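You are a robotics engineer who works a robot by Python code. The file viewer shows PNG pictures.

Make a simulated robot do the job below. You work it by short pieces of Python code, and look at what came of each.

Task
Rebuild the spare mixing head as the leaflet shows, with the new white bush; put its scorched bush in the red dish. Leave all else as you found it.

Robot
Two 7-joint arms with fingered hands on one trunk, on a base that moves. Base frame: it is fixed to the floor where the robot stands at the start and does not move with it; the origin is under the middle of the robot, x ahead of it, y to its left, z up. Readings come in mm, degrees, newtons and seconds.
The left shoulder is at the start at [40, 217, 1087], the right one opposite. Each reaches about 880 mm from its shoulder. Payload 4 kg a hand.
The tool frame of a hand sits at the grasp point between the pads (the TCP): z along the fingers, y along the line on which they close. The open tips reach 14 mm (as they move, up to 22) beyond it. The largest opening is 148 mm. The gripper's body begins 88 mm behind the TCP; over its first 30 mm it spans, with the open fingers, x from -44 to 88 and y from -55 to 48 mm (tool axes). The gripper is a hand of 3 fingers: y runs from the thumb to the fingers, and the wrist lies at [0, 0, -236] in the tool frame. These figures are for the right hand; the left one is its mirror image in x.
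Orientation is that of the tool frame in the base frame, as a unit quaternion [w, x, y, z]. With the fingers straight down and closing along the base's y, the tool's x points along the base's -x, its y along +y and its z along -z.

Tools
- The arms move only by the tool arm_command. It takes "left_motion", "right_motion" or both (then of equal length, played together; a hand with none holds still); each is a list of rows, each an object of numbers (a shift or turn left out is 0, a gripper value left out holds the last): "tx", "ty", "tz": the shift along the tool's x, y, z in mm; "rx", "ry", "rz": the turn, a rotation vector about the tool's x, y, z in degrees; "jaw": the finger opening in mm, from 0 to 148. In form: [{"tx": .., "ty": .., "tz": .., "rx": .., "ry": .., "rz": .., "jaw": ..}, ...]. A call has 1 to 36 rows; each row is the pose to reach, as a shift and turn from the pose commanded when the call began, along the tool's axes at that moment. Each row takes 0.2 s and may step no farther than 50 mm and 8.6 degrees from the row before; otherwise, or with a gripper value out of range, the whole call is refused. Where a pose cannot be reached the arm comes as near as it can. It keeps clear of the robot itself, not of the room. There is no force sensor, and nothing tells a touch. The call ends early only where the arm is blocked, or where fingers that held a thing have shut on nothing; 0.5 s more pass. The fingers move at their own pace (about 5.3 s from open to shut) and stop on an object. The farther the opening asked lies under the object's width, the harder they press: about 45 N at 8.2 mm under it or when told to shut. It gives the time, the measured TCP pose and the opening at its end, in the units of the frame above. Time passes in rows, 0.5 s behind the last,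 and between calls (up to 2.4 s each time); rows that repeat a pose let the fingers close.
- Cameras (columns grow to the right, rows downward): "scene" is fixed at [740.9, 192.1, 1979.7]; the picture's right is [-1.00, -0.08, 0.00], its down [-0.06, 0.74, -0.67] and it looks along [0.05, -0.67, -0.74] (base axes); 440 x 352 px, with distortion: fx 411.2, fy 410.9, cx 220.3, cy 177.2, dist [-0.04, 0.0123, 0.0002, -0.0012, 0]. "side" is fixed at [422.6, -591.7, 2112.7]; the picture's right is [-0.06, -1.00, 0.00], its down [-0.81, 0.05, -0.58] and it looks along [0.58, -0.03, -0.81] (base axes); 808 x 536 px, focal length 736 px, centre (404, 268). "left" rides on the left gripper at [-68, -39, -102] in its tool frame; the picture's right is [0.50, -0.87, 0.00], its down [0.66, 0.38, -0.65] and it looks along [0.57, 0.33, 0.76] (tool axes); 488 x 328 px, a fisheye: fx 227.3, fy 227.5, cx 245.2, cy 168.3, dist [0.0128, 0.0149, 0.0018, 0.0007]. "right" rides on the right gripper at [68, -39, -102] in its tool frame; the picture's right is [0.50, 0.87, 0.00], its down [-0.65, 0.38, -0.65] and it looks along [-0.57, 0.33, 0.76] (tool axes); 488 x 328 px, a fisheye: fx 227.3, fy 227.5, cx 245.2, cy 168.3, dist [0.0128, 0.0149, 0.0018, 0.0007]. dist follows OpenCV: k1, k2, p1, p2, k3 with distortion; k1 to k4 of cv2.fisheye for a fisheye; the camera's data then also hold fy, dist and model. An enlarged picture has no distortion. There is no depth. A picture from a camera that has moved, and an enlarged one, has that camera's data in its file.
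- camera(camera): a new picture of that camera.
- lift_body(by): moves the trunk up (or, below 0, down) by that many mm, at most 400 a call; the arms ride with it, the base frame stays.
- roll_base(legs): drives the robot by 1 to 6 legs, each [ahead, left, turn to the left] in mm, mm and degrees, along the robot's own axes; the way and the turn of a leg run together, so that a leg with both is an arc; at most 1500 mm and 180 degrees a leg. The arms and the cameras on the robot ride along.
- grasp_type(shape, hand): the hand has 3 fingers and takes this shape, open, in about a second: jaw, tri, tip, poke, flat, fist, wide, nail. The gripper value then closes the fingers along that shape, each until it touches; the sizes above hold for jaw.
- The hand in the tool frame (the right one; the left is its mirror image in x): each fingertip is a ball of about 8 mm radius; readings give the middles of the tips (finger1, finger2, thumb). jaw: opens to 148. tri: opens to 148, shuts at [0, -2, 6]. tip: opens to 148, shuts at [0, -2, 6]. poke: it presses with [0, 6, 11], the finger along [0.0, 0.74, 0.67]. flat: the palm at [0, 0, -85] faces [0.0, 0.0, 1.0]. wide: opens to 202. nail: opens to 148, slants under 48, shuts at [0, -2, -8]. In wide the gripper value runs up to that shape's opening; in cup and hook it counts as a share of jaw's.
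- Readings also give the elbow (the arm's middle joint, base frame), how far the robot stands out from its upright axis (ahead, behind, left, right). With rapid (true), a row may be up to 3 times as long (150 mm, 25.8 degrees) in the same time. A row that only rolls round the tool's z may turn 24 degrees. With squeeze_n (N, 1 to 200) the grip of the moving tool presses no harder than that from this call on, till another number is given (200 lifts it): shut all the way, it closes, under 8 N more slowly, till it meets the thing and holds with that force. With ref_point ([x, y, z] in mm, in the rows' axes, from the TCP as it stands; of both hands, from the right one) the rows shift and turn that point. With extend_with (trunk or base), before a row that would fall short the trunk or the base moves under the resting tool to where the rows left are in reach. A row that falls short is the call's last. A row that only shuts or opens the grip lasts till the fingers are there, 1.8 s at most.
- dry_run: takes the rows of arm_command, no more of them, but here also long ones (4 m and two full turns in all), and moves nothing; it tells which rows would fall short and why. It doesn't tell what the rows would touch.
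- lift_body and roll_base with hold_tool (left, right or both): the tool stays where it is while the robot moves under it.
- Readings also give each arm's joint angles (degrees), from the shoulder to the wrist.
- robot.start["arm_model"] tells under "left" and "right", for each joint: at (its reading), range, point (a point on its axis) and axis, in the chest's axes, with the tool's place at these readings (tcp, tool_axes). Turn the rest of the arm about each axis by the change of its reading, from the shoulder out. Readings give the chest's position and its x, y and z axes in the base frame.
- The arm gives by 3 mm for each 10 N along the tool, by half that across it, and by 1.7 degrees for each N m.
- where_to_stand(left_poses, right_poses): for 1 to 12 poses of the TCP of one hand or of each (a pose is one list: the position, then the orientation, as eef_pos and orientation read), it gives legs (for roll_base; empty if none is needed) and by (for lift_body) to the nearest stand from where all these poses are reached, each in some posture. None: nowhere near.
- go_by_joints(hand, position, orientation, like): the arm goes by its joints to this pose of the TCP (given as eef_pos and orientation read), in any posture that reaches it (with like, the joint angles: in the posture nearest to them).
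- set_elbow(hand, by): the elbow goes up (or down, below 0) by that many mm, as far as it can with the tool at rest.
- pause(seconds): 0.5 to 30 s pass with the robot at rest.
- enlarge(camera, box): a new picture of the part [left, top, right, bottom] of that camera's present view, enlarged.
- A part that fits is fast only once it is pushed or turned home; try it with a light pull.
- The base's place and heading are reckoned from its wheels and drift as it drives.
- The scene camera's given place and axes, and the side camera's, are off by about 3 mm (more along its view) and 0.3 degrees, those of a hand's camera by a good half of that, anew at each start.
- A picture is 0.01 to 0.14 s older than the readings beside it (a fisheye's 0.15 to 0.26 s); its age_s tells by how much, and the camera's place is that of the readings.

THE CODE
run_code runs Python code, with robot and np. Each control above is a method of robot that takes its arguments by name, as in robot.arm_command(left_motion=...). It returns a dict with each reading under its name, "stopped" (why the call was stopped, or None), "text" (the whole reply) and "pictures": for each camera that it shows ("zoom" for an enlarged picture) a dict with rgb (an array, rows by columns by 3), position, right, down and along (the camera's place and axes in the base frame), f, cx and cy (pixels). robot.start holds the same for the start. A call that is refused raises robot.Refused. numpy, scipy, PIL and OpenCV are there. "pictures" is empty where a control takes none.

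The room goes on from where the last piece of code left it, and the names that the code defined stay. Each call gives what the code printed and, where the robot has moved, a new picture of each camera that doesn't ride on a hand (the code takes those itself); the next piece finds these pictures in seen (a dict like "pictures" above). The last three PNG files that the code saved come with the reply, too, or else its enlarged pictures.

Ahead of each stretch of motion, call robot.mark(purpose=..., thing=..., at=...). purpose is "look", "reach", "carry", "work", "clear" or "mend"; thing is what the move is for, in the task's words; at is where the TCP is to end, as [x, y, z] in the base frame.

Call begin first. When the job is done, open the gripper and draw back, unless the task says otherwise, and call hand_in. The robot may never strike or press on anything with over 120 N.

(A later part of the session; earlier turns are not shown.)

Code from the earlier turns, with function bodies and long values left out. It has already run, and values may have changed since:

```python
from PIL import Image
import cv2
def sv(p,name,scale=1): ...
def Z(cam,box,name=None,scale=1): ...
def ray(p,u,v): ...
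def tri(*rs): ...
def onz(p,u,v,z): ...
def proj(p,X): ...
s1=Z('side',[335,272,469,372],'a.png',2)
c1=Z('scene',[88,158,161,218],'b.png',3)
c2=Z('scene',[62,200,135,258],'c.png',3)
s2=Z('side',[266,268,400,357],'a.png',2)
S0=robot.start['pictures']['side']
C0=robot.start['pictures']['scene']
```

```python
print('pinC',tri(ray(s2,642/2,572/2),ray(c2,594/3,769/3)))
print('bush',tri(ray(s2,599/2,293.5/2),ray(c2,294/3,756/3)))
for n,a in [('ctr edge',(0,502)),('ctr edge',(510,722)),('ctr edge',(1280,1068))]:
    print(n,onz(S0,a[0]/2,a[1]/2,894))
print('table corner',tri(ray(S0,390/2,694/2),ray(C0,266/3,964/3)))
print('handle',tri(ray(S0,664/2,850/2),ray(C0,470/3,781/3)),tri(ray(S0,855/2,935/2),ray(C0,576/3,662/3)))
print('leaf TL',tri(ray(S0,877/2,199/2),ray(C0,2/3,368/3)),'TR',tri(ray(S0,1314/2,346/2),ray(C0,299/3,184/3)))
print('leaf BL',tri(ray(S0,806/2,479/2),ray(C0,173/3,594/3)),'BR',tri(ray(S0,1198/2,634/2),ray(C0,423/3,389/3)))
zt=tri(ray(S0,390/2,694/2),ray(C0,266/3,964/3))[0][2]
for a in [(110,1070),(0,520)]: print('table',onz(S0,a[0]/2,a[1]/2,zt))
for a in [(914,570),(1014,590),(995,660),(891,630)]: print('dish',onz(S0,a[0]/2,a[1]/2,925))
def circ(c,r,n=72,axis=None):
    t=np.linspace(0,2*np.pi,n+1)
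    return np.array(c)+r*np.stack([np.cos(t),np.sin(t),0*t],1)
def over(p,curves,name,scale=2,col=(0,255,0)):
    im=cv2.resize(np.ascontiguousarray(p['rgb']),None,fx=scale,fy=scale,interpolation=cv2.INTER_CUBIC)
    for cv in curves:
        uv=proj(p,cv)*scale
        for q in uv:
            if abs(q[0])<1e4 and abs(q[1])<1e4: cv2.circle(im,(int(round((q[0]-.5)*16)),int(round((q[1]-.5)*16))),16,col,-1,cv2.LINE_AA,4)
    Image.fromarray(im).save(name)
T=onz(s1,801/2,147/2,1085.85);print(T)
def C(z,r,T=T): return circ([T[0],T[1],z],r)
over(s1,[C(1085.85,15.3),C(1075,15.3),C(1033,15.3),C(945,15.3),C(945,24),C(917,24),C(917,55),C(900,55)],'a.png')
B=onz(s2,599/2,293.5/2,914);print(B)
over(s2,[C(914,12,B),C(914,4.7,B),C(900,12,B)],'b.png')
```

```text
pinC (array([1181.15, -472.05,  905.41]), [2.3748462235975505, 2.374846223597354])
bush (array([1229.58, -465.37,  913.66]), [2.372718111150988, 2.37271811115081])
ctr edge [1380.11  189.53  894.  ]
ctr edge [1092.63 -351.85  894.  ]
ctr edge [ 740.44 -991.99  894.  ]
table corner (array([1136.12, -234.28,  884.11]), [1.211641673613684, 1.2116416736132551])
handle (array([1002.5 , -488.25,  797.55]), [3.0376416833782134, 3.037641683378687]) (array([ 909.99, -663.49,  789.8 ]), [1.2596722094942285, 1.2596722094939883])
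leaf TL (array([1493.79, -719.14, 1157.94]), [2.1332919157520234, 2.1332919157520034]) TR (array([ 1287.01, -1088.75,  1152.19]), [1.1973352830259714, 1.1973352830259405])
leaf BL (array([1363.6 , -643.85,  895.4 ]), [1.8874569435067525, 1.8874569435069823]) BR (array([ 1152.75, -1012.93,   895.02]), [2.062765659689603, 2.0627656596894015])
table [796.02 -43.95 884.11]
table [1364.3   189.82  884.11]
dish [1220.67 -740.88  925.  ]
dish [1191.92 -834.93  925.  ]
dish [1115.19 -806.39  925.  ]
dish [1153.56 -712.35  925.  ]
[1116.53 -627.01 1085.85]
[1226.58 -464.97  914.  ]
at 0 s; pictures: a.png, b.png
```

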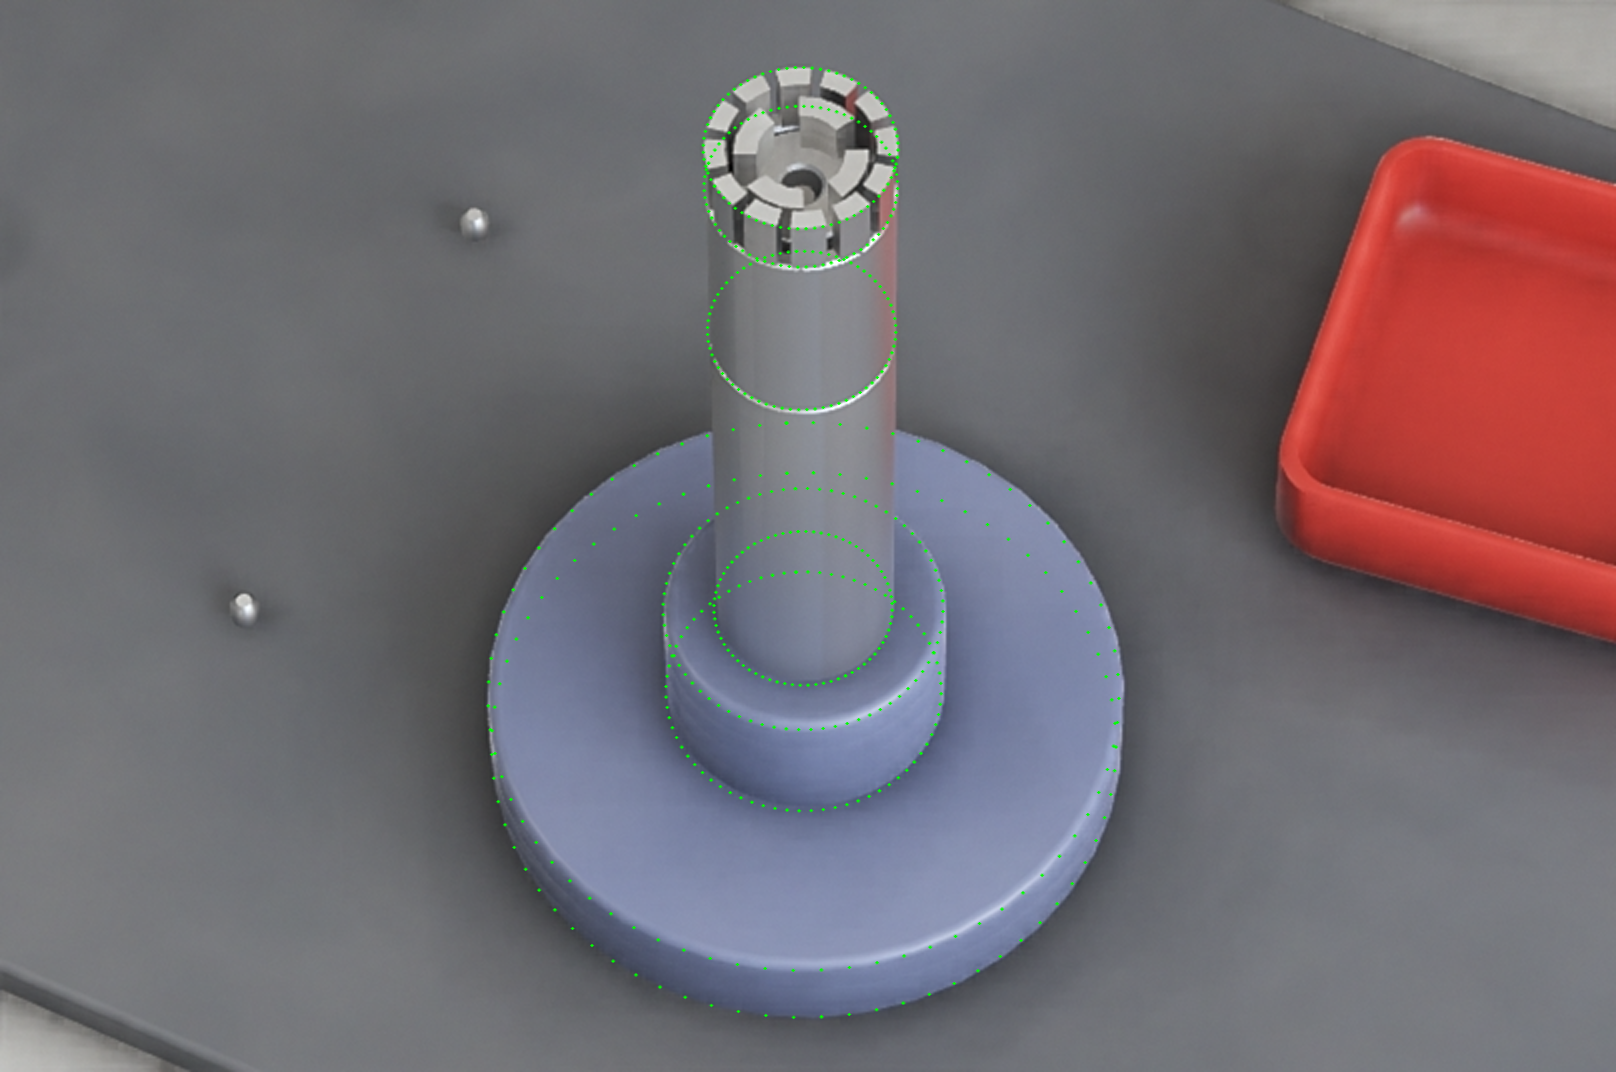

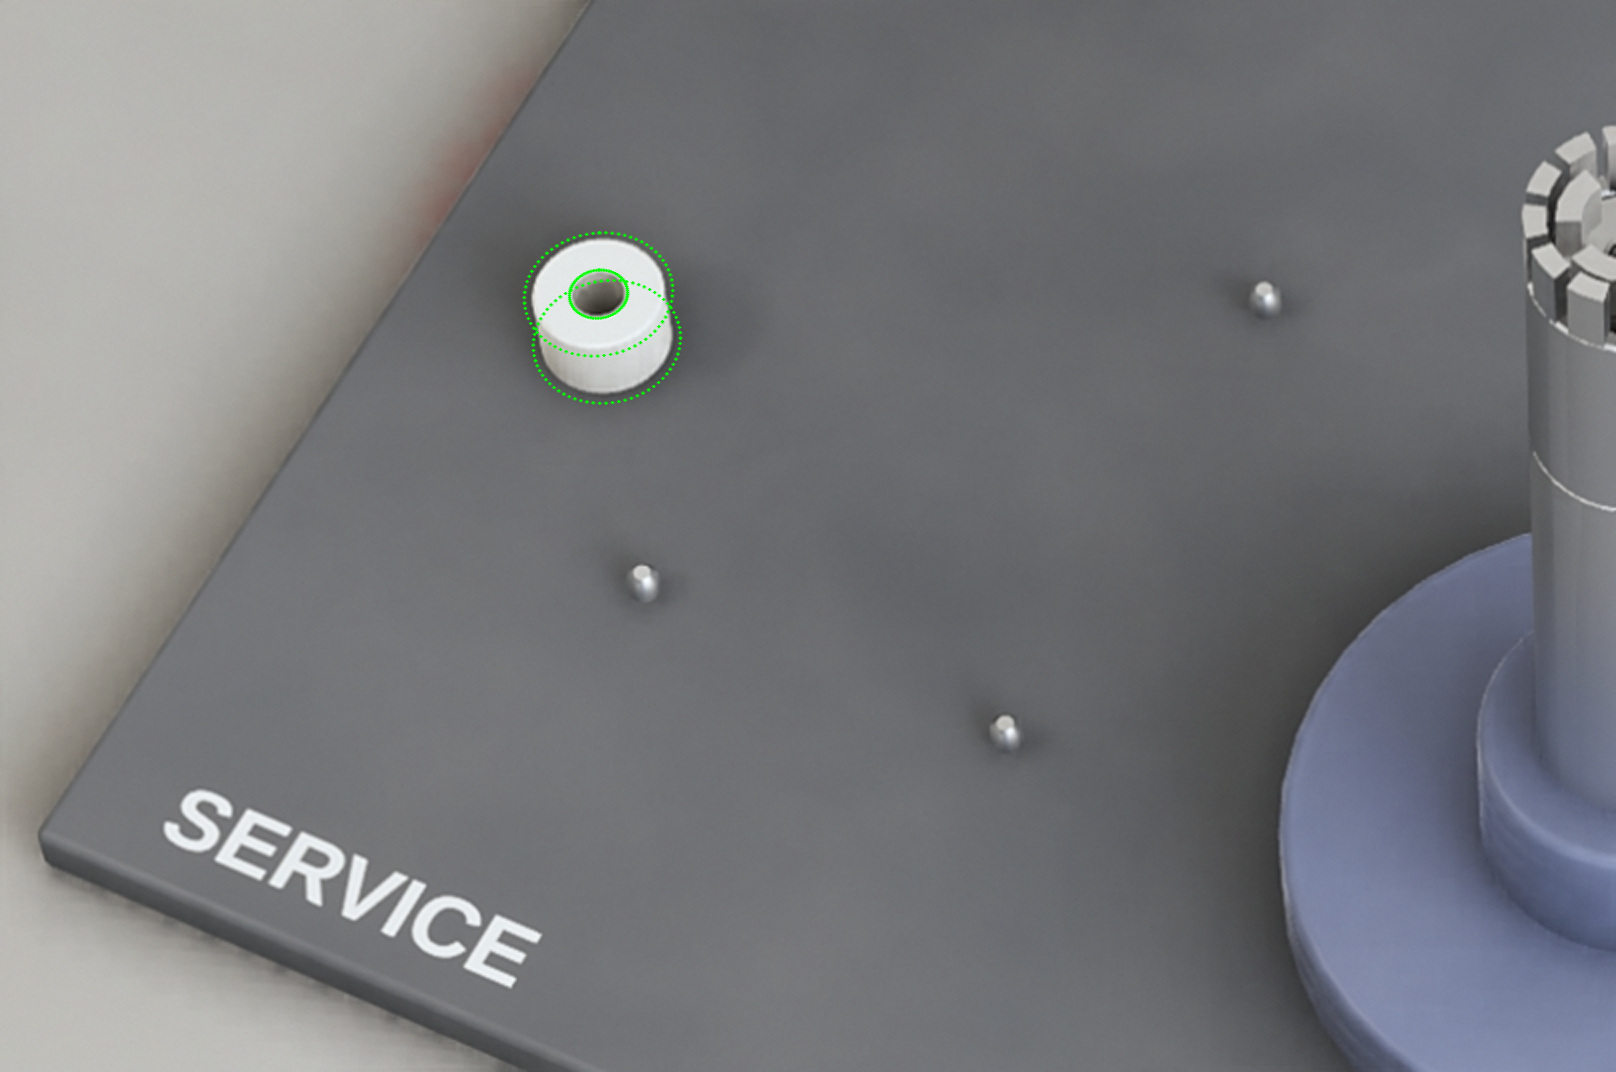

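```python
from scipy.spatial.transform import Rotation as Ro
def Rq(q): return Ro.from_quat([q[1],q[2],q[3],q[0]])
def qR(R):
    q=R.as_quat(); return [float(q[3]),float(q[0]),float(q[1]),float(q[2])]
def down(yaw): return Ro.from_euler('z',yaw,degrees=True)*Rq([0,0,1,0])
L=robot.camera(camera='left')['pictures']['left']; sv(L,'a.png',2)
Rr=robot.camera(camera='right')['pictures']['right']; sv(Rr,'b.png',2)
Z('scene',[330,165,440,295],'c.png',2)
q=qR(down(-28.4))
poses=[[1118,-627,1140]+q,[1118,-627,1050]+q,[1229,-573,915]+q,[1150,-530,915]+q,[1181,-472,915]+q,[1228,-465,915]+q,[1170,-773,925]+q]
print(robot.where_to_stand(left_poses=poses)['text'])
print({k:v for k,v in L.items() if k!='rgb'})
```

```text
legs: [[600.0, -675.0, 0.0], [0.0, 0.0, -30.0]]
by: 0.0
{'position': array([ 518.7,    6.2, 1188.6]), 'right': array([-0.5 , -0.87,  0.  ]), 'down': array([-0.66,  0.38,  0.65]), 'along': array([-0.57,  0.33, -0.76]), 'f': 227.3, 'cx': 245.2, 'cy': 168.3, 'fy': 227.5, 'dist': array([0.01, 0.01, 0.  , 0.  ]), 'model': 'fisheye', 'age_s': 0.184}
at 0 s; pictures: scene, side, a.png, b.png, c.png
```

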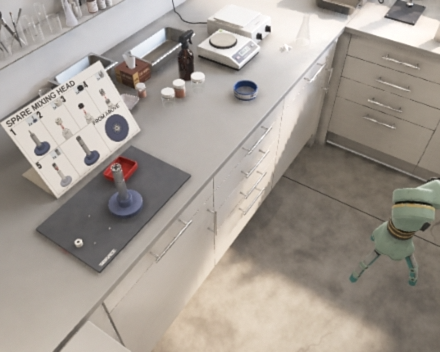

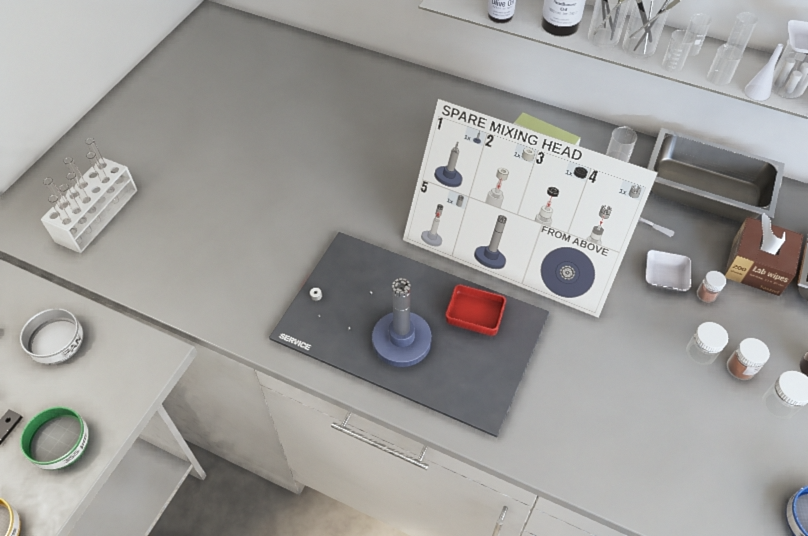

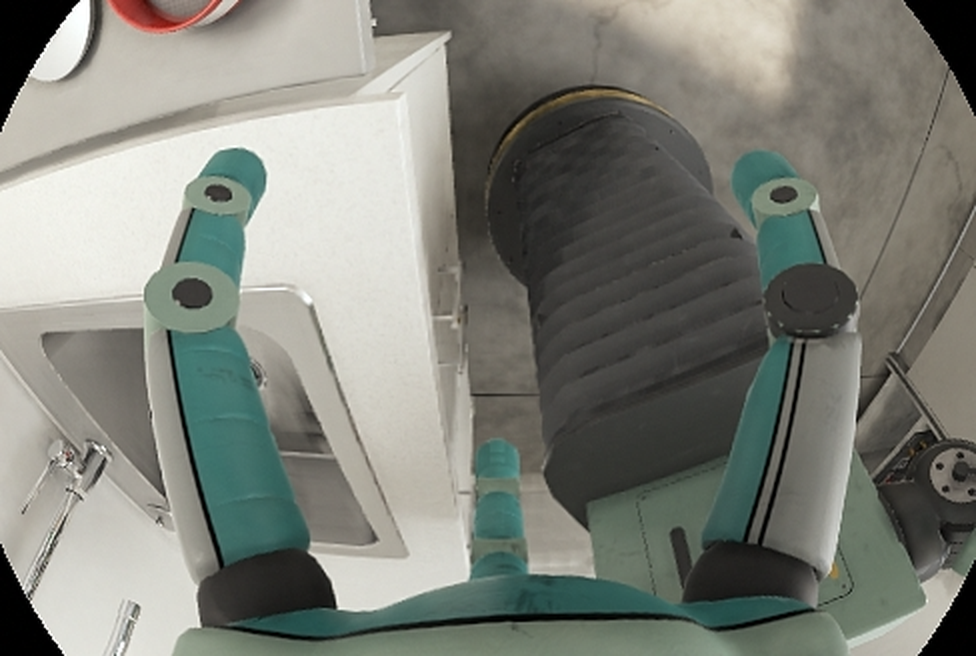

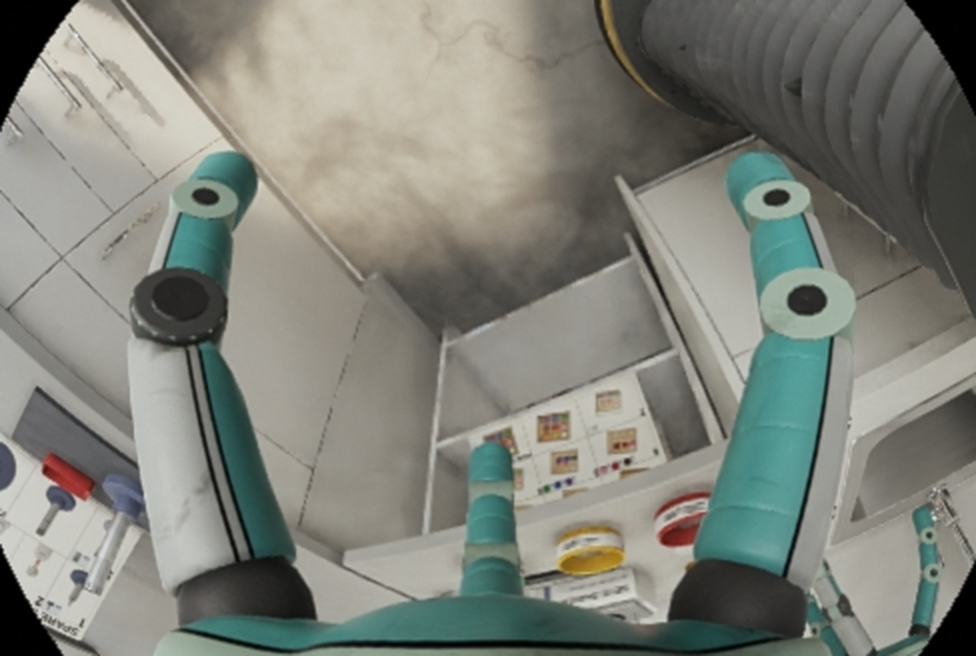

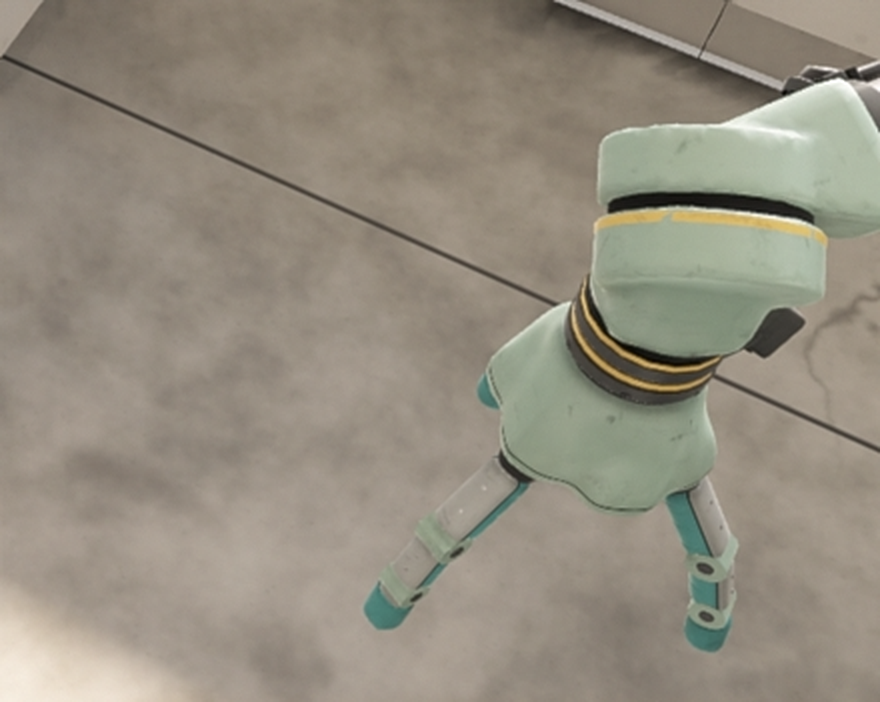

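```python
AM=robot.start['arm_model']
def fk(h,q):
    m=AM[h]; R=np.eye(3); p=np.zeros(3); pts=[];axs=[]
    for i in range(7):
        a=np.array(m['axis'][i]);a/=np.linalg.norm(a);c=np.array(m['point'][i])
        pts.append(R@c+p);axs.append(R@a)
        Ri=Ro.from_rotvec(a*np.radians(q[i]-m['at'][i])).as_matrix()
        p=R@(c-Ri@c)+p; R=R@Ri
    return R@np.array(m['tcp'])+p,R@np.array(m['tool_axes']).T,np.array(pts),np.array(axs)
def ik(h,q,P,Rm):
    q=np.array(q,float);rg=np.array(AM[h]['range'])
    for it in range(400):
        p,R,pts,axs=fk(h,q)
        e=np.r_[(P-p)/300,Ro.from_matrix(Rm@R.T).as_rotvec()]
        if np.linalg.norm(e)<1e-4: break
        e*=min(1,0.03/np.linalg.norm(e))
        J=np.r_[np.cross(axs,p-pts).T/300,axs.T]
        q+=np.degrees(J.T@np.linalg.solve(J@J.T+1e-4*np.eye(6),e)); q=np.clip(q,rg[:,0],rg[:,1])
    return q,np.linalg.norm(P-p),pts[3]
for n0,t0,zc in [(790,-170,1230),(800,-170,1180),(800,-120,1230)]:
    print(n0,t0,zc);q=AM['left']['at']
    for nm,(n,t,z) in dict(above=(1281,-19,1140),head=(1281,-19,1055),A=(1354,82,920),B=(1263,82,920),Cc=(1263,147,920),bush=(1302,176,920),dish=(1397,-123,930),above2=(1281,-19,1140)).items():
        q,e,el=ik('left',q,np.array([n-n0,t-t0,z-zc]),down(0).as_matrix())
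        print(' ',nm,q.round(),round(e,1),(el+[n0,t0,zc]).round())
```

```text
790 -170 1230
  above [ 113.   32.  -99.   95. -106.  112.  -64.] 0.0 [1127.  214. 1357.]
  head [ 104.   33. -100.  100. -111.  104.  -57.] 0.0 [1140.  222. 1305.]
  A [  90.   37. -105.   80. -114.   90.  -74.] 0.0 [1136.  243. 1223.]
  B [  91.   47. -105.  105. -120.   90.  -58.] 0.0 [1096.  295. 1226.]
  Cc [  92.   54. -107.  103. -119.   89.  -68.] 0.0 [1063.  327. 1230.]
  bush [  92.   52. -107.   91. -115.   89.  -78.] 0.0 [1073.  318. 1230.]
  dish [  89.    6. -103.   55. -112.   94.  -70.] 0.0 [1192.   60. 1216.]
  above2 [ 113.   32.  -99.   95. -106.  112.  -64.] 0.0 [1127.  214. 1357.]
800 -170 1180
  above [ 119.   31.  -99.   93. -104.  117.  -68.] 0.0 [1125.  210. 1337.]
  head [ 110.   33.  -99.  100. -108.  109.  -59.] 0.0 [1141.  223. 1285.]
  A [  96.   39. -105.   84. -113.   95.  -74.] 0.0 [1139.  253. 1204.]
  B [  97.   49. -105.  109. -118.   95.  -59.] 0.0 [1098.  302. 1205.]
  Cc [  98.   56. -107.  106. -117.   95.  -69.] 0.0 [1062.  335. 1205.]
  bush [  98.   54. -107.   95. -114.   95.  -79.] 0.0 [1072.  327. 1206.]
  dish [  94.    9. -102.   61. -111.   99.  -69.] 0.0 [1201.   73. 1199.]
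  above2 [ 119.   31.  -99.   93. -104.  117.  -68.] 0.0 [1125.  210. 1337.]
800 -120 1230
  above [ 112.   26.  -97.   95. -106.  111.  -58.] 0.0 [1153.  229. 1358.]
  head [ 103.   27.  -98.  100. -111.  104.  -51.] 0.0 [1167.  236. 1305.]
  A [  90.   33. -104.   83. -115.   90.  -66.] 0.0 [1159.  271. 1223.]
  B [  90.   41. -105.  108. -121.   91.  -50.] 0.0 [1129.  318. 1224.]
  Cc [  91.   50. -106.  107. -120.   90.  -59.] 0.0 [1094.  358. 1228.]
  bush [  91.   49. -107.   96. -117.   89.  -69.] 0.0 [1099.  353. 1229.]
  dish [  88.    0. -102.   51. -112.   95.  -68.] 0.0 [1201.   70. 1214.]
  above2 [ 112.   26.  -97.   95. -106.  111.  -58.] 0.0 [1153.  229. 1358.]
at 0 s; pictures: none, as the robot has not moved
```

```python
th=np.radians(-28.4); nv=np.array([np.cos(th),np.sin(th)]); tv=np.array([-np.sin(th),np.cos(th)])
goal=795*nv-160*tv; print(goal)
hp=goal+449*nv+46*tv
robot.mark(purpose='reach',thing='spare mixing head',at=[float(hp[0]),float(hp[1]),1185])
r=robot.lift_body(by=100); print(r['stopped'],r['left_eef_pos'])
# first part: an arc that turns to face the counter
D=0.55*goal; c,s=np.cos(-th/2),np.sin(-th/2); v=np.array([[c,-s],[s,c]])@D*(th/2)/np.sin(th/2)
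r=robot.roll_base(legs=[[float(v[0]),float(v[1]),-28.5]]); print(v,D,r['stopped'],r['robot x, y, heading'])
x,y,h=r['robot x, y, heading']; h=np.radians(h); d=goal-[x,y]
leg=[float(d@[np.cos(h),np.sin(h)]),float(d@[-np.sin(h),np.cos(h)]),0]
if r['stopped'] is None:
    r=robot.roll_base(legs=[leg])
print(leg);print(r['text']); st=r
```

```text
[ 623.22 -518.87]
None [450.5, 45.9, 1184.3]
[ 406.45 -194.56] [ 342.77 -285.38] None [345.5, -294.4, -30.2]
[352.9374205803111, -54.30038605698063, 0]
t: 8.3
left_eef_pos: [1038.4, -706.9, 1184.1]
left_orientation: [-0.002, 0.26, 0.966, 0.002]
left_grip_width: 147.8
left_shape: jaw
left_fingertips: [[-70.9, 40.5, 5.4], [71.3, 41.2, 5.2], [0.4, -81.6, 6.2]]
left_joint angles: [122.1, 18.2, -92.8, 90.2, -100.2, 119.9, -57.5]
left_elbow: [1070.5, -429.8, 1372.5]
right_eef_pos: [773.4, -1021.8, 1178.7]
right_orientation: [-0.001, 0.26, 0.966, 0.002]
right_grip_width: 147.7
right_shape: jaw
right_fingertips: [[70.9, 40.6, 6.6], [-71.0, 40.8, 6.4], [-0.2, -81.5, 5.9]]
right_joint angles: [-8.7, 141.5, 12.3, 108.2, -67.1, 89.2, 85.1]
right_elbow: [502.6, -952.8, 1468.7]
trunk travel left (down, up): [-356.0, 149.0]
robot x, y, heading: [623.9, -517.8, -30.0]
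stands out: [547.0, 276.0, 362.0, 518.0]
chest position: [628.8, -524.3, 1185.5]
chest axes: [[0.8638, -0.5039, -0.0046], [0.5039, 0.8638, 0.0015], [0.0032, -0.0036, 1.0]]
at 8 s; pictures: scene, side
```

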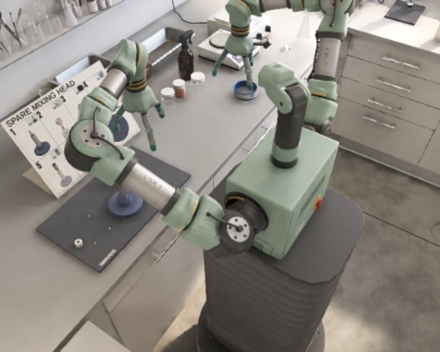

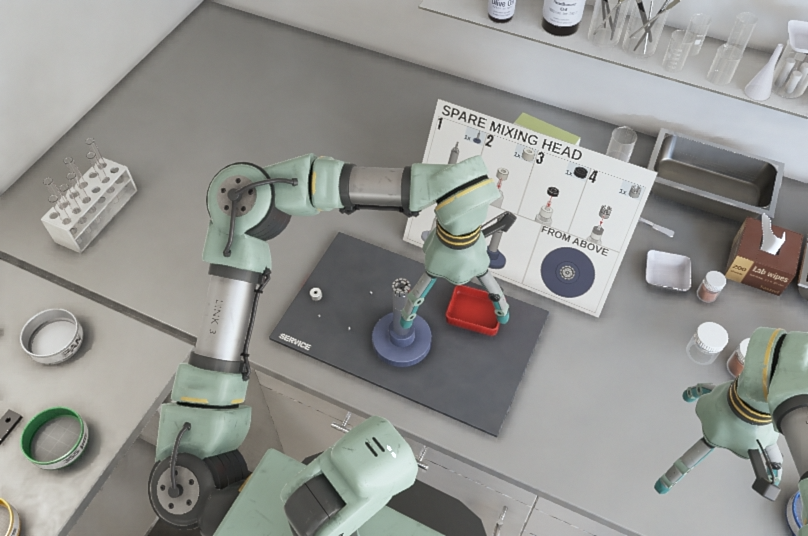

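```python
def tipsW(st,h='left'):
    return np.array(st[h+'_eef_pos'])+Rq(st[h+'_orientation']).apply(np.array(st[h+'_fingertips']))
L=robot.camera(camera='left')['pictures']['left']
H0=np.array([1119.5,-627.6,1085.85])
pins0=dict(A=[1230,-573,905.3],B=[1150,-529.7,905.3],C=[1181.15,-472.05,905.3],bush=[1229.58,-465.37,913.66])
over(L,[circ(H0,15,16),np.array(list(pins0.values())),tipsW(st),circ([H0[0],H0[1],917],55,24)],'a.png',3)
def ball(p,c,r=8):
    d=c-p['position'];d/=np.linalg.norm(d);a=np.cross(d,[0,0,1.]);a/=np.linalg.norm(a);b=np.cross(d,a)
    t=np.linspace(0,2*np.pi,25)[:,None]; return c+r*(np.cos(t)*a+np.sin(t)*b)
s=Z('side',[385,260,519,349]); over(s,[ball(s,c) for c in tipsW(st)],'b.png',2)
c=Z('scene',[100,100,175,160]); over(c,[ball(c,k) for k in tipsW(st)],'c.png',2)
```

```text
at 8 s; pictures: a.png, b.png, c.png
```

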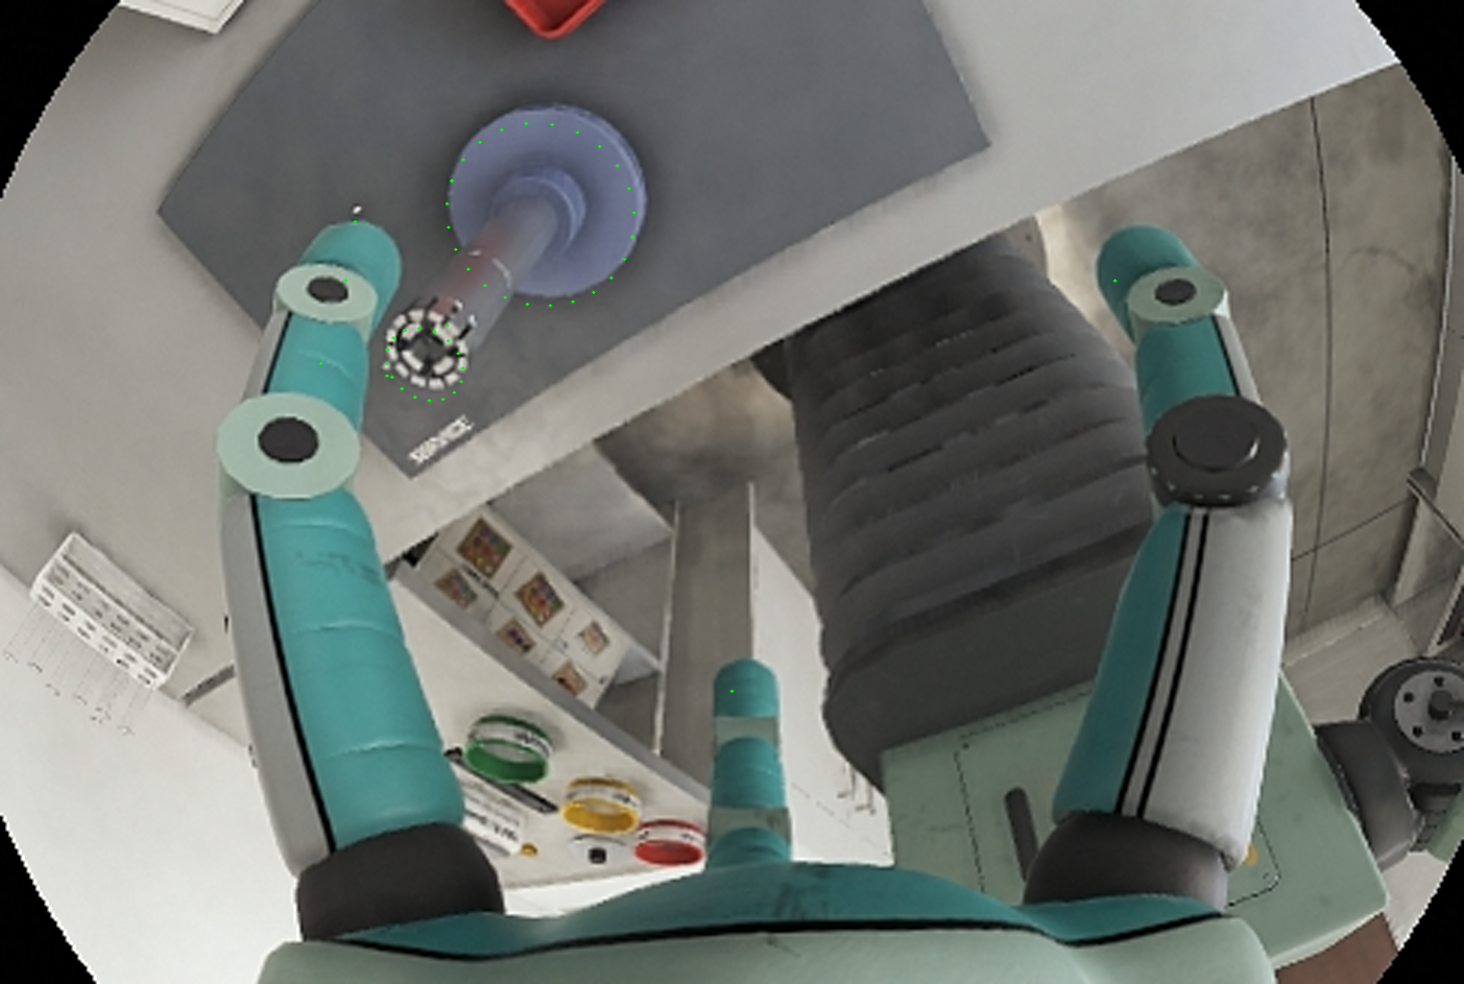

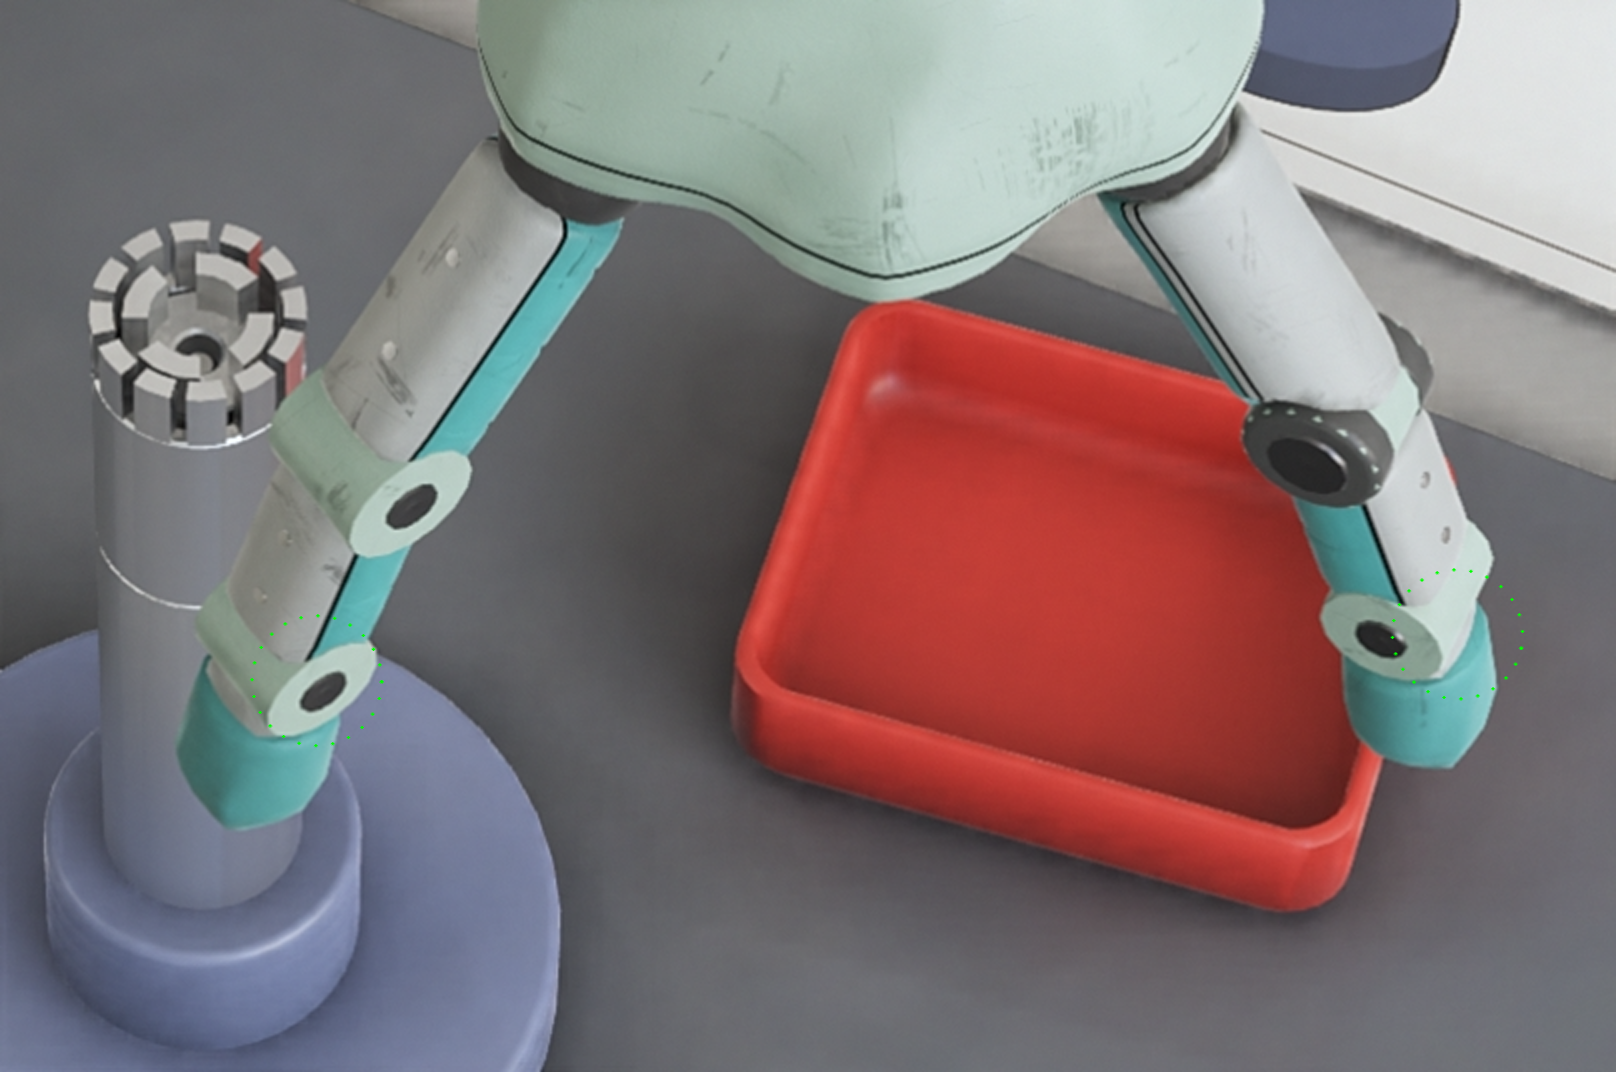

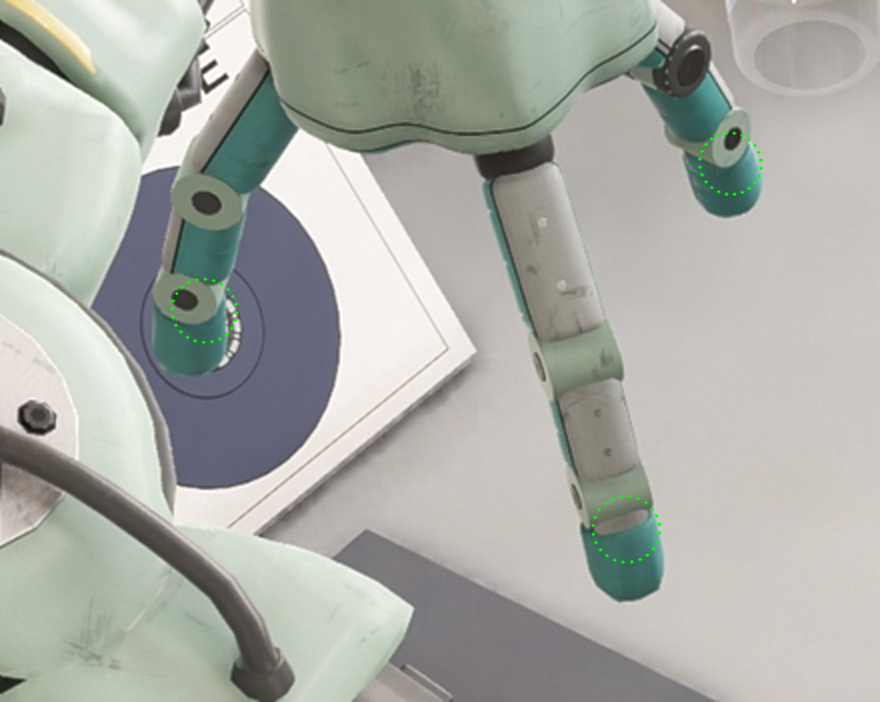

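```python
def camtool(p,st,h='left'):
    R=Rq(st[h+'_orientation']); return R.inv().apply(p['position']-np.array(st[h+'_eef_pos'])), R.inv().apply(np.array([p['right'],p['down'],p['along']]))
np.set_printoptions(precision=3)
print(camtool(L,st)); print(st['left_eef_pos'],st['left_orientation'],L['position'],L['along'].tolist())
h1=Z('left',[100,55,222,137],'a.png',3)
print({k:v for k,v in h1.items() if k!='rgb'},h1['rgb'].shape)
h1b=Z('left',[125,25,247,107],'b.png',3)
h1c=Z('left',[40,0,345,205],'c.png',3)
st1=st;L1=L
```

```text
(array([ -68.874,  -40.959, -103.055]), array([[ 0.5  , -0.866, -0.   ],
       [ 0.656,  0.379, -0.652],
       [ 0.565,  0.326,  0.758]]))
[1038.4, -706.9, 1184.1] [-0.002, 0.26, 0.966, 0.002] [1077.7 -777.4 1286.7] [-0.3268, 0.5694, -0.7543]
{'position': array([1077.7, -777.4, 1286.7]), 'right': array([-0.867, -0.498,  0.   ]), 'down': array([-0.376,  0.654,  0.656]), 'along': array([-0.327,  0.569, -0.754]), 'f': 690.9, 'cx': 558.8, 'cy': 509.6, 'age_s': 0.188} (488, 488, 3)
at 8 s; pictures: a.png, b.png, c.png
```

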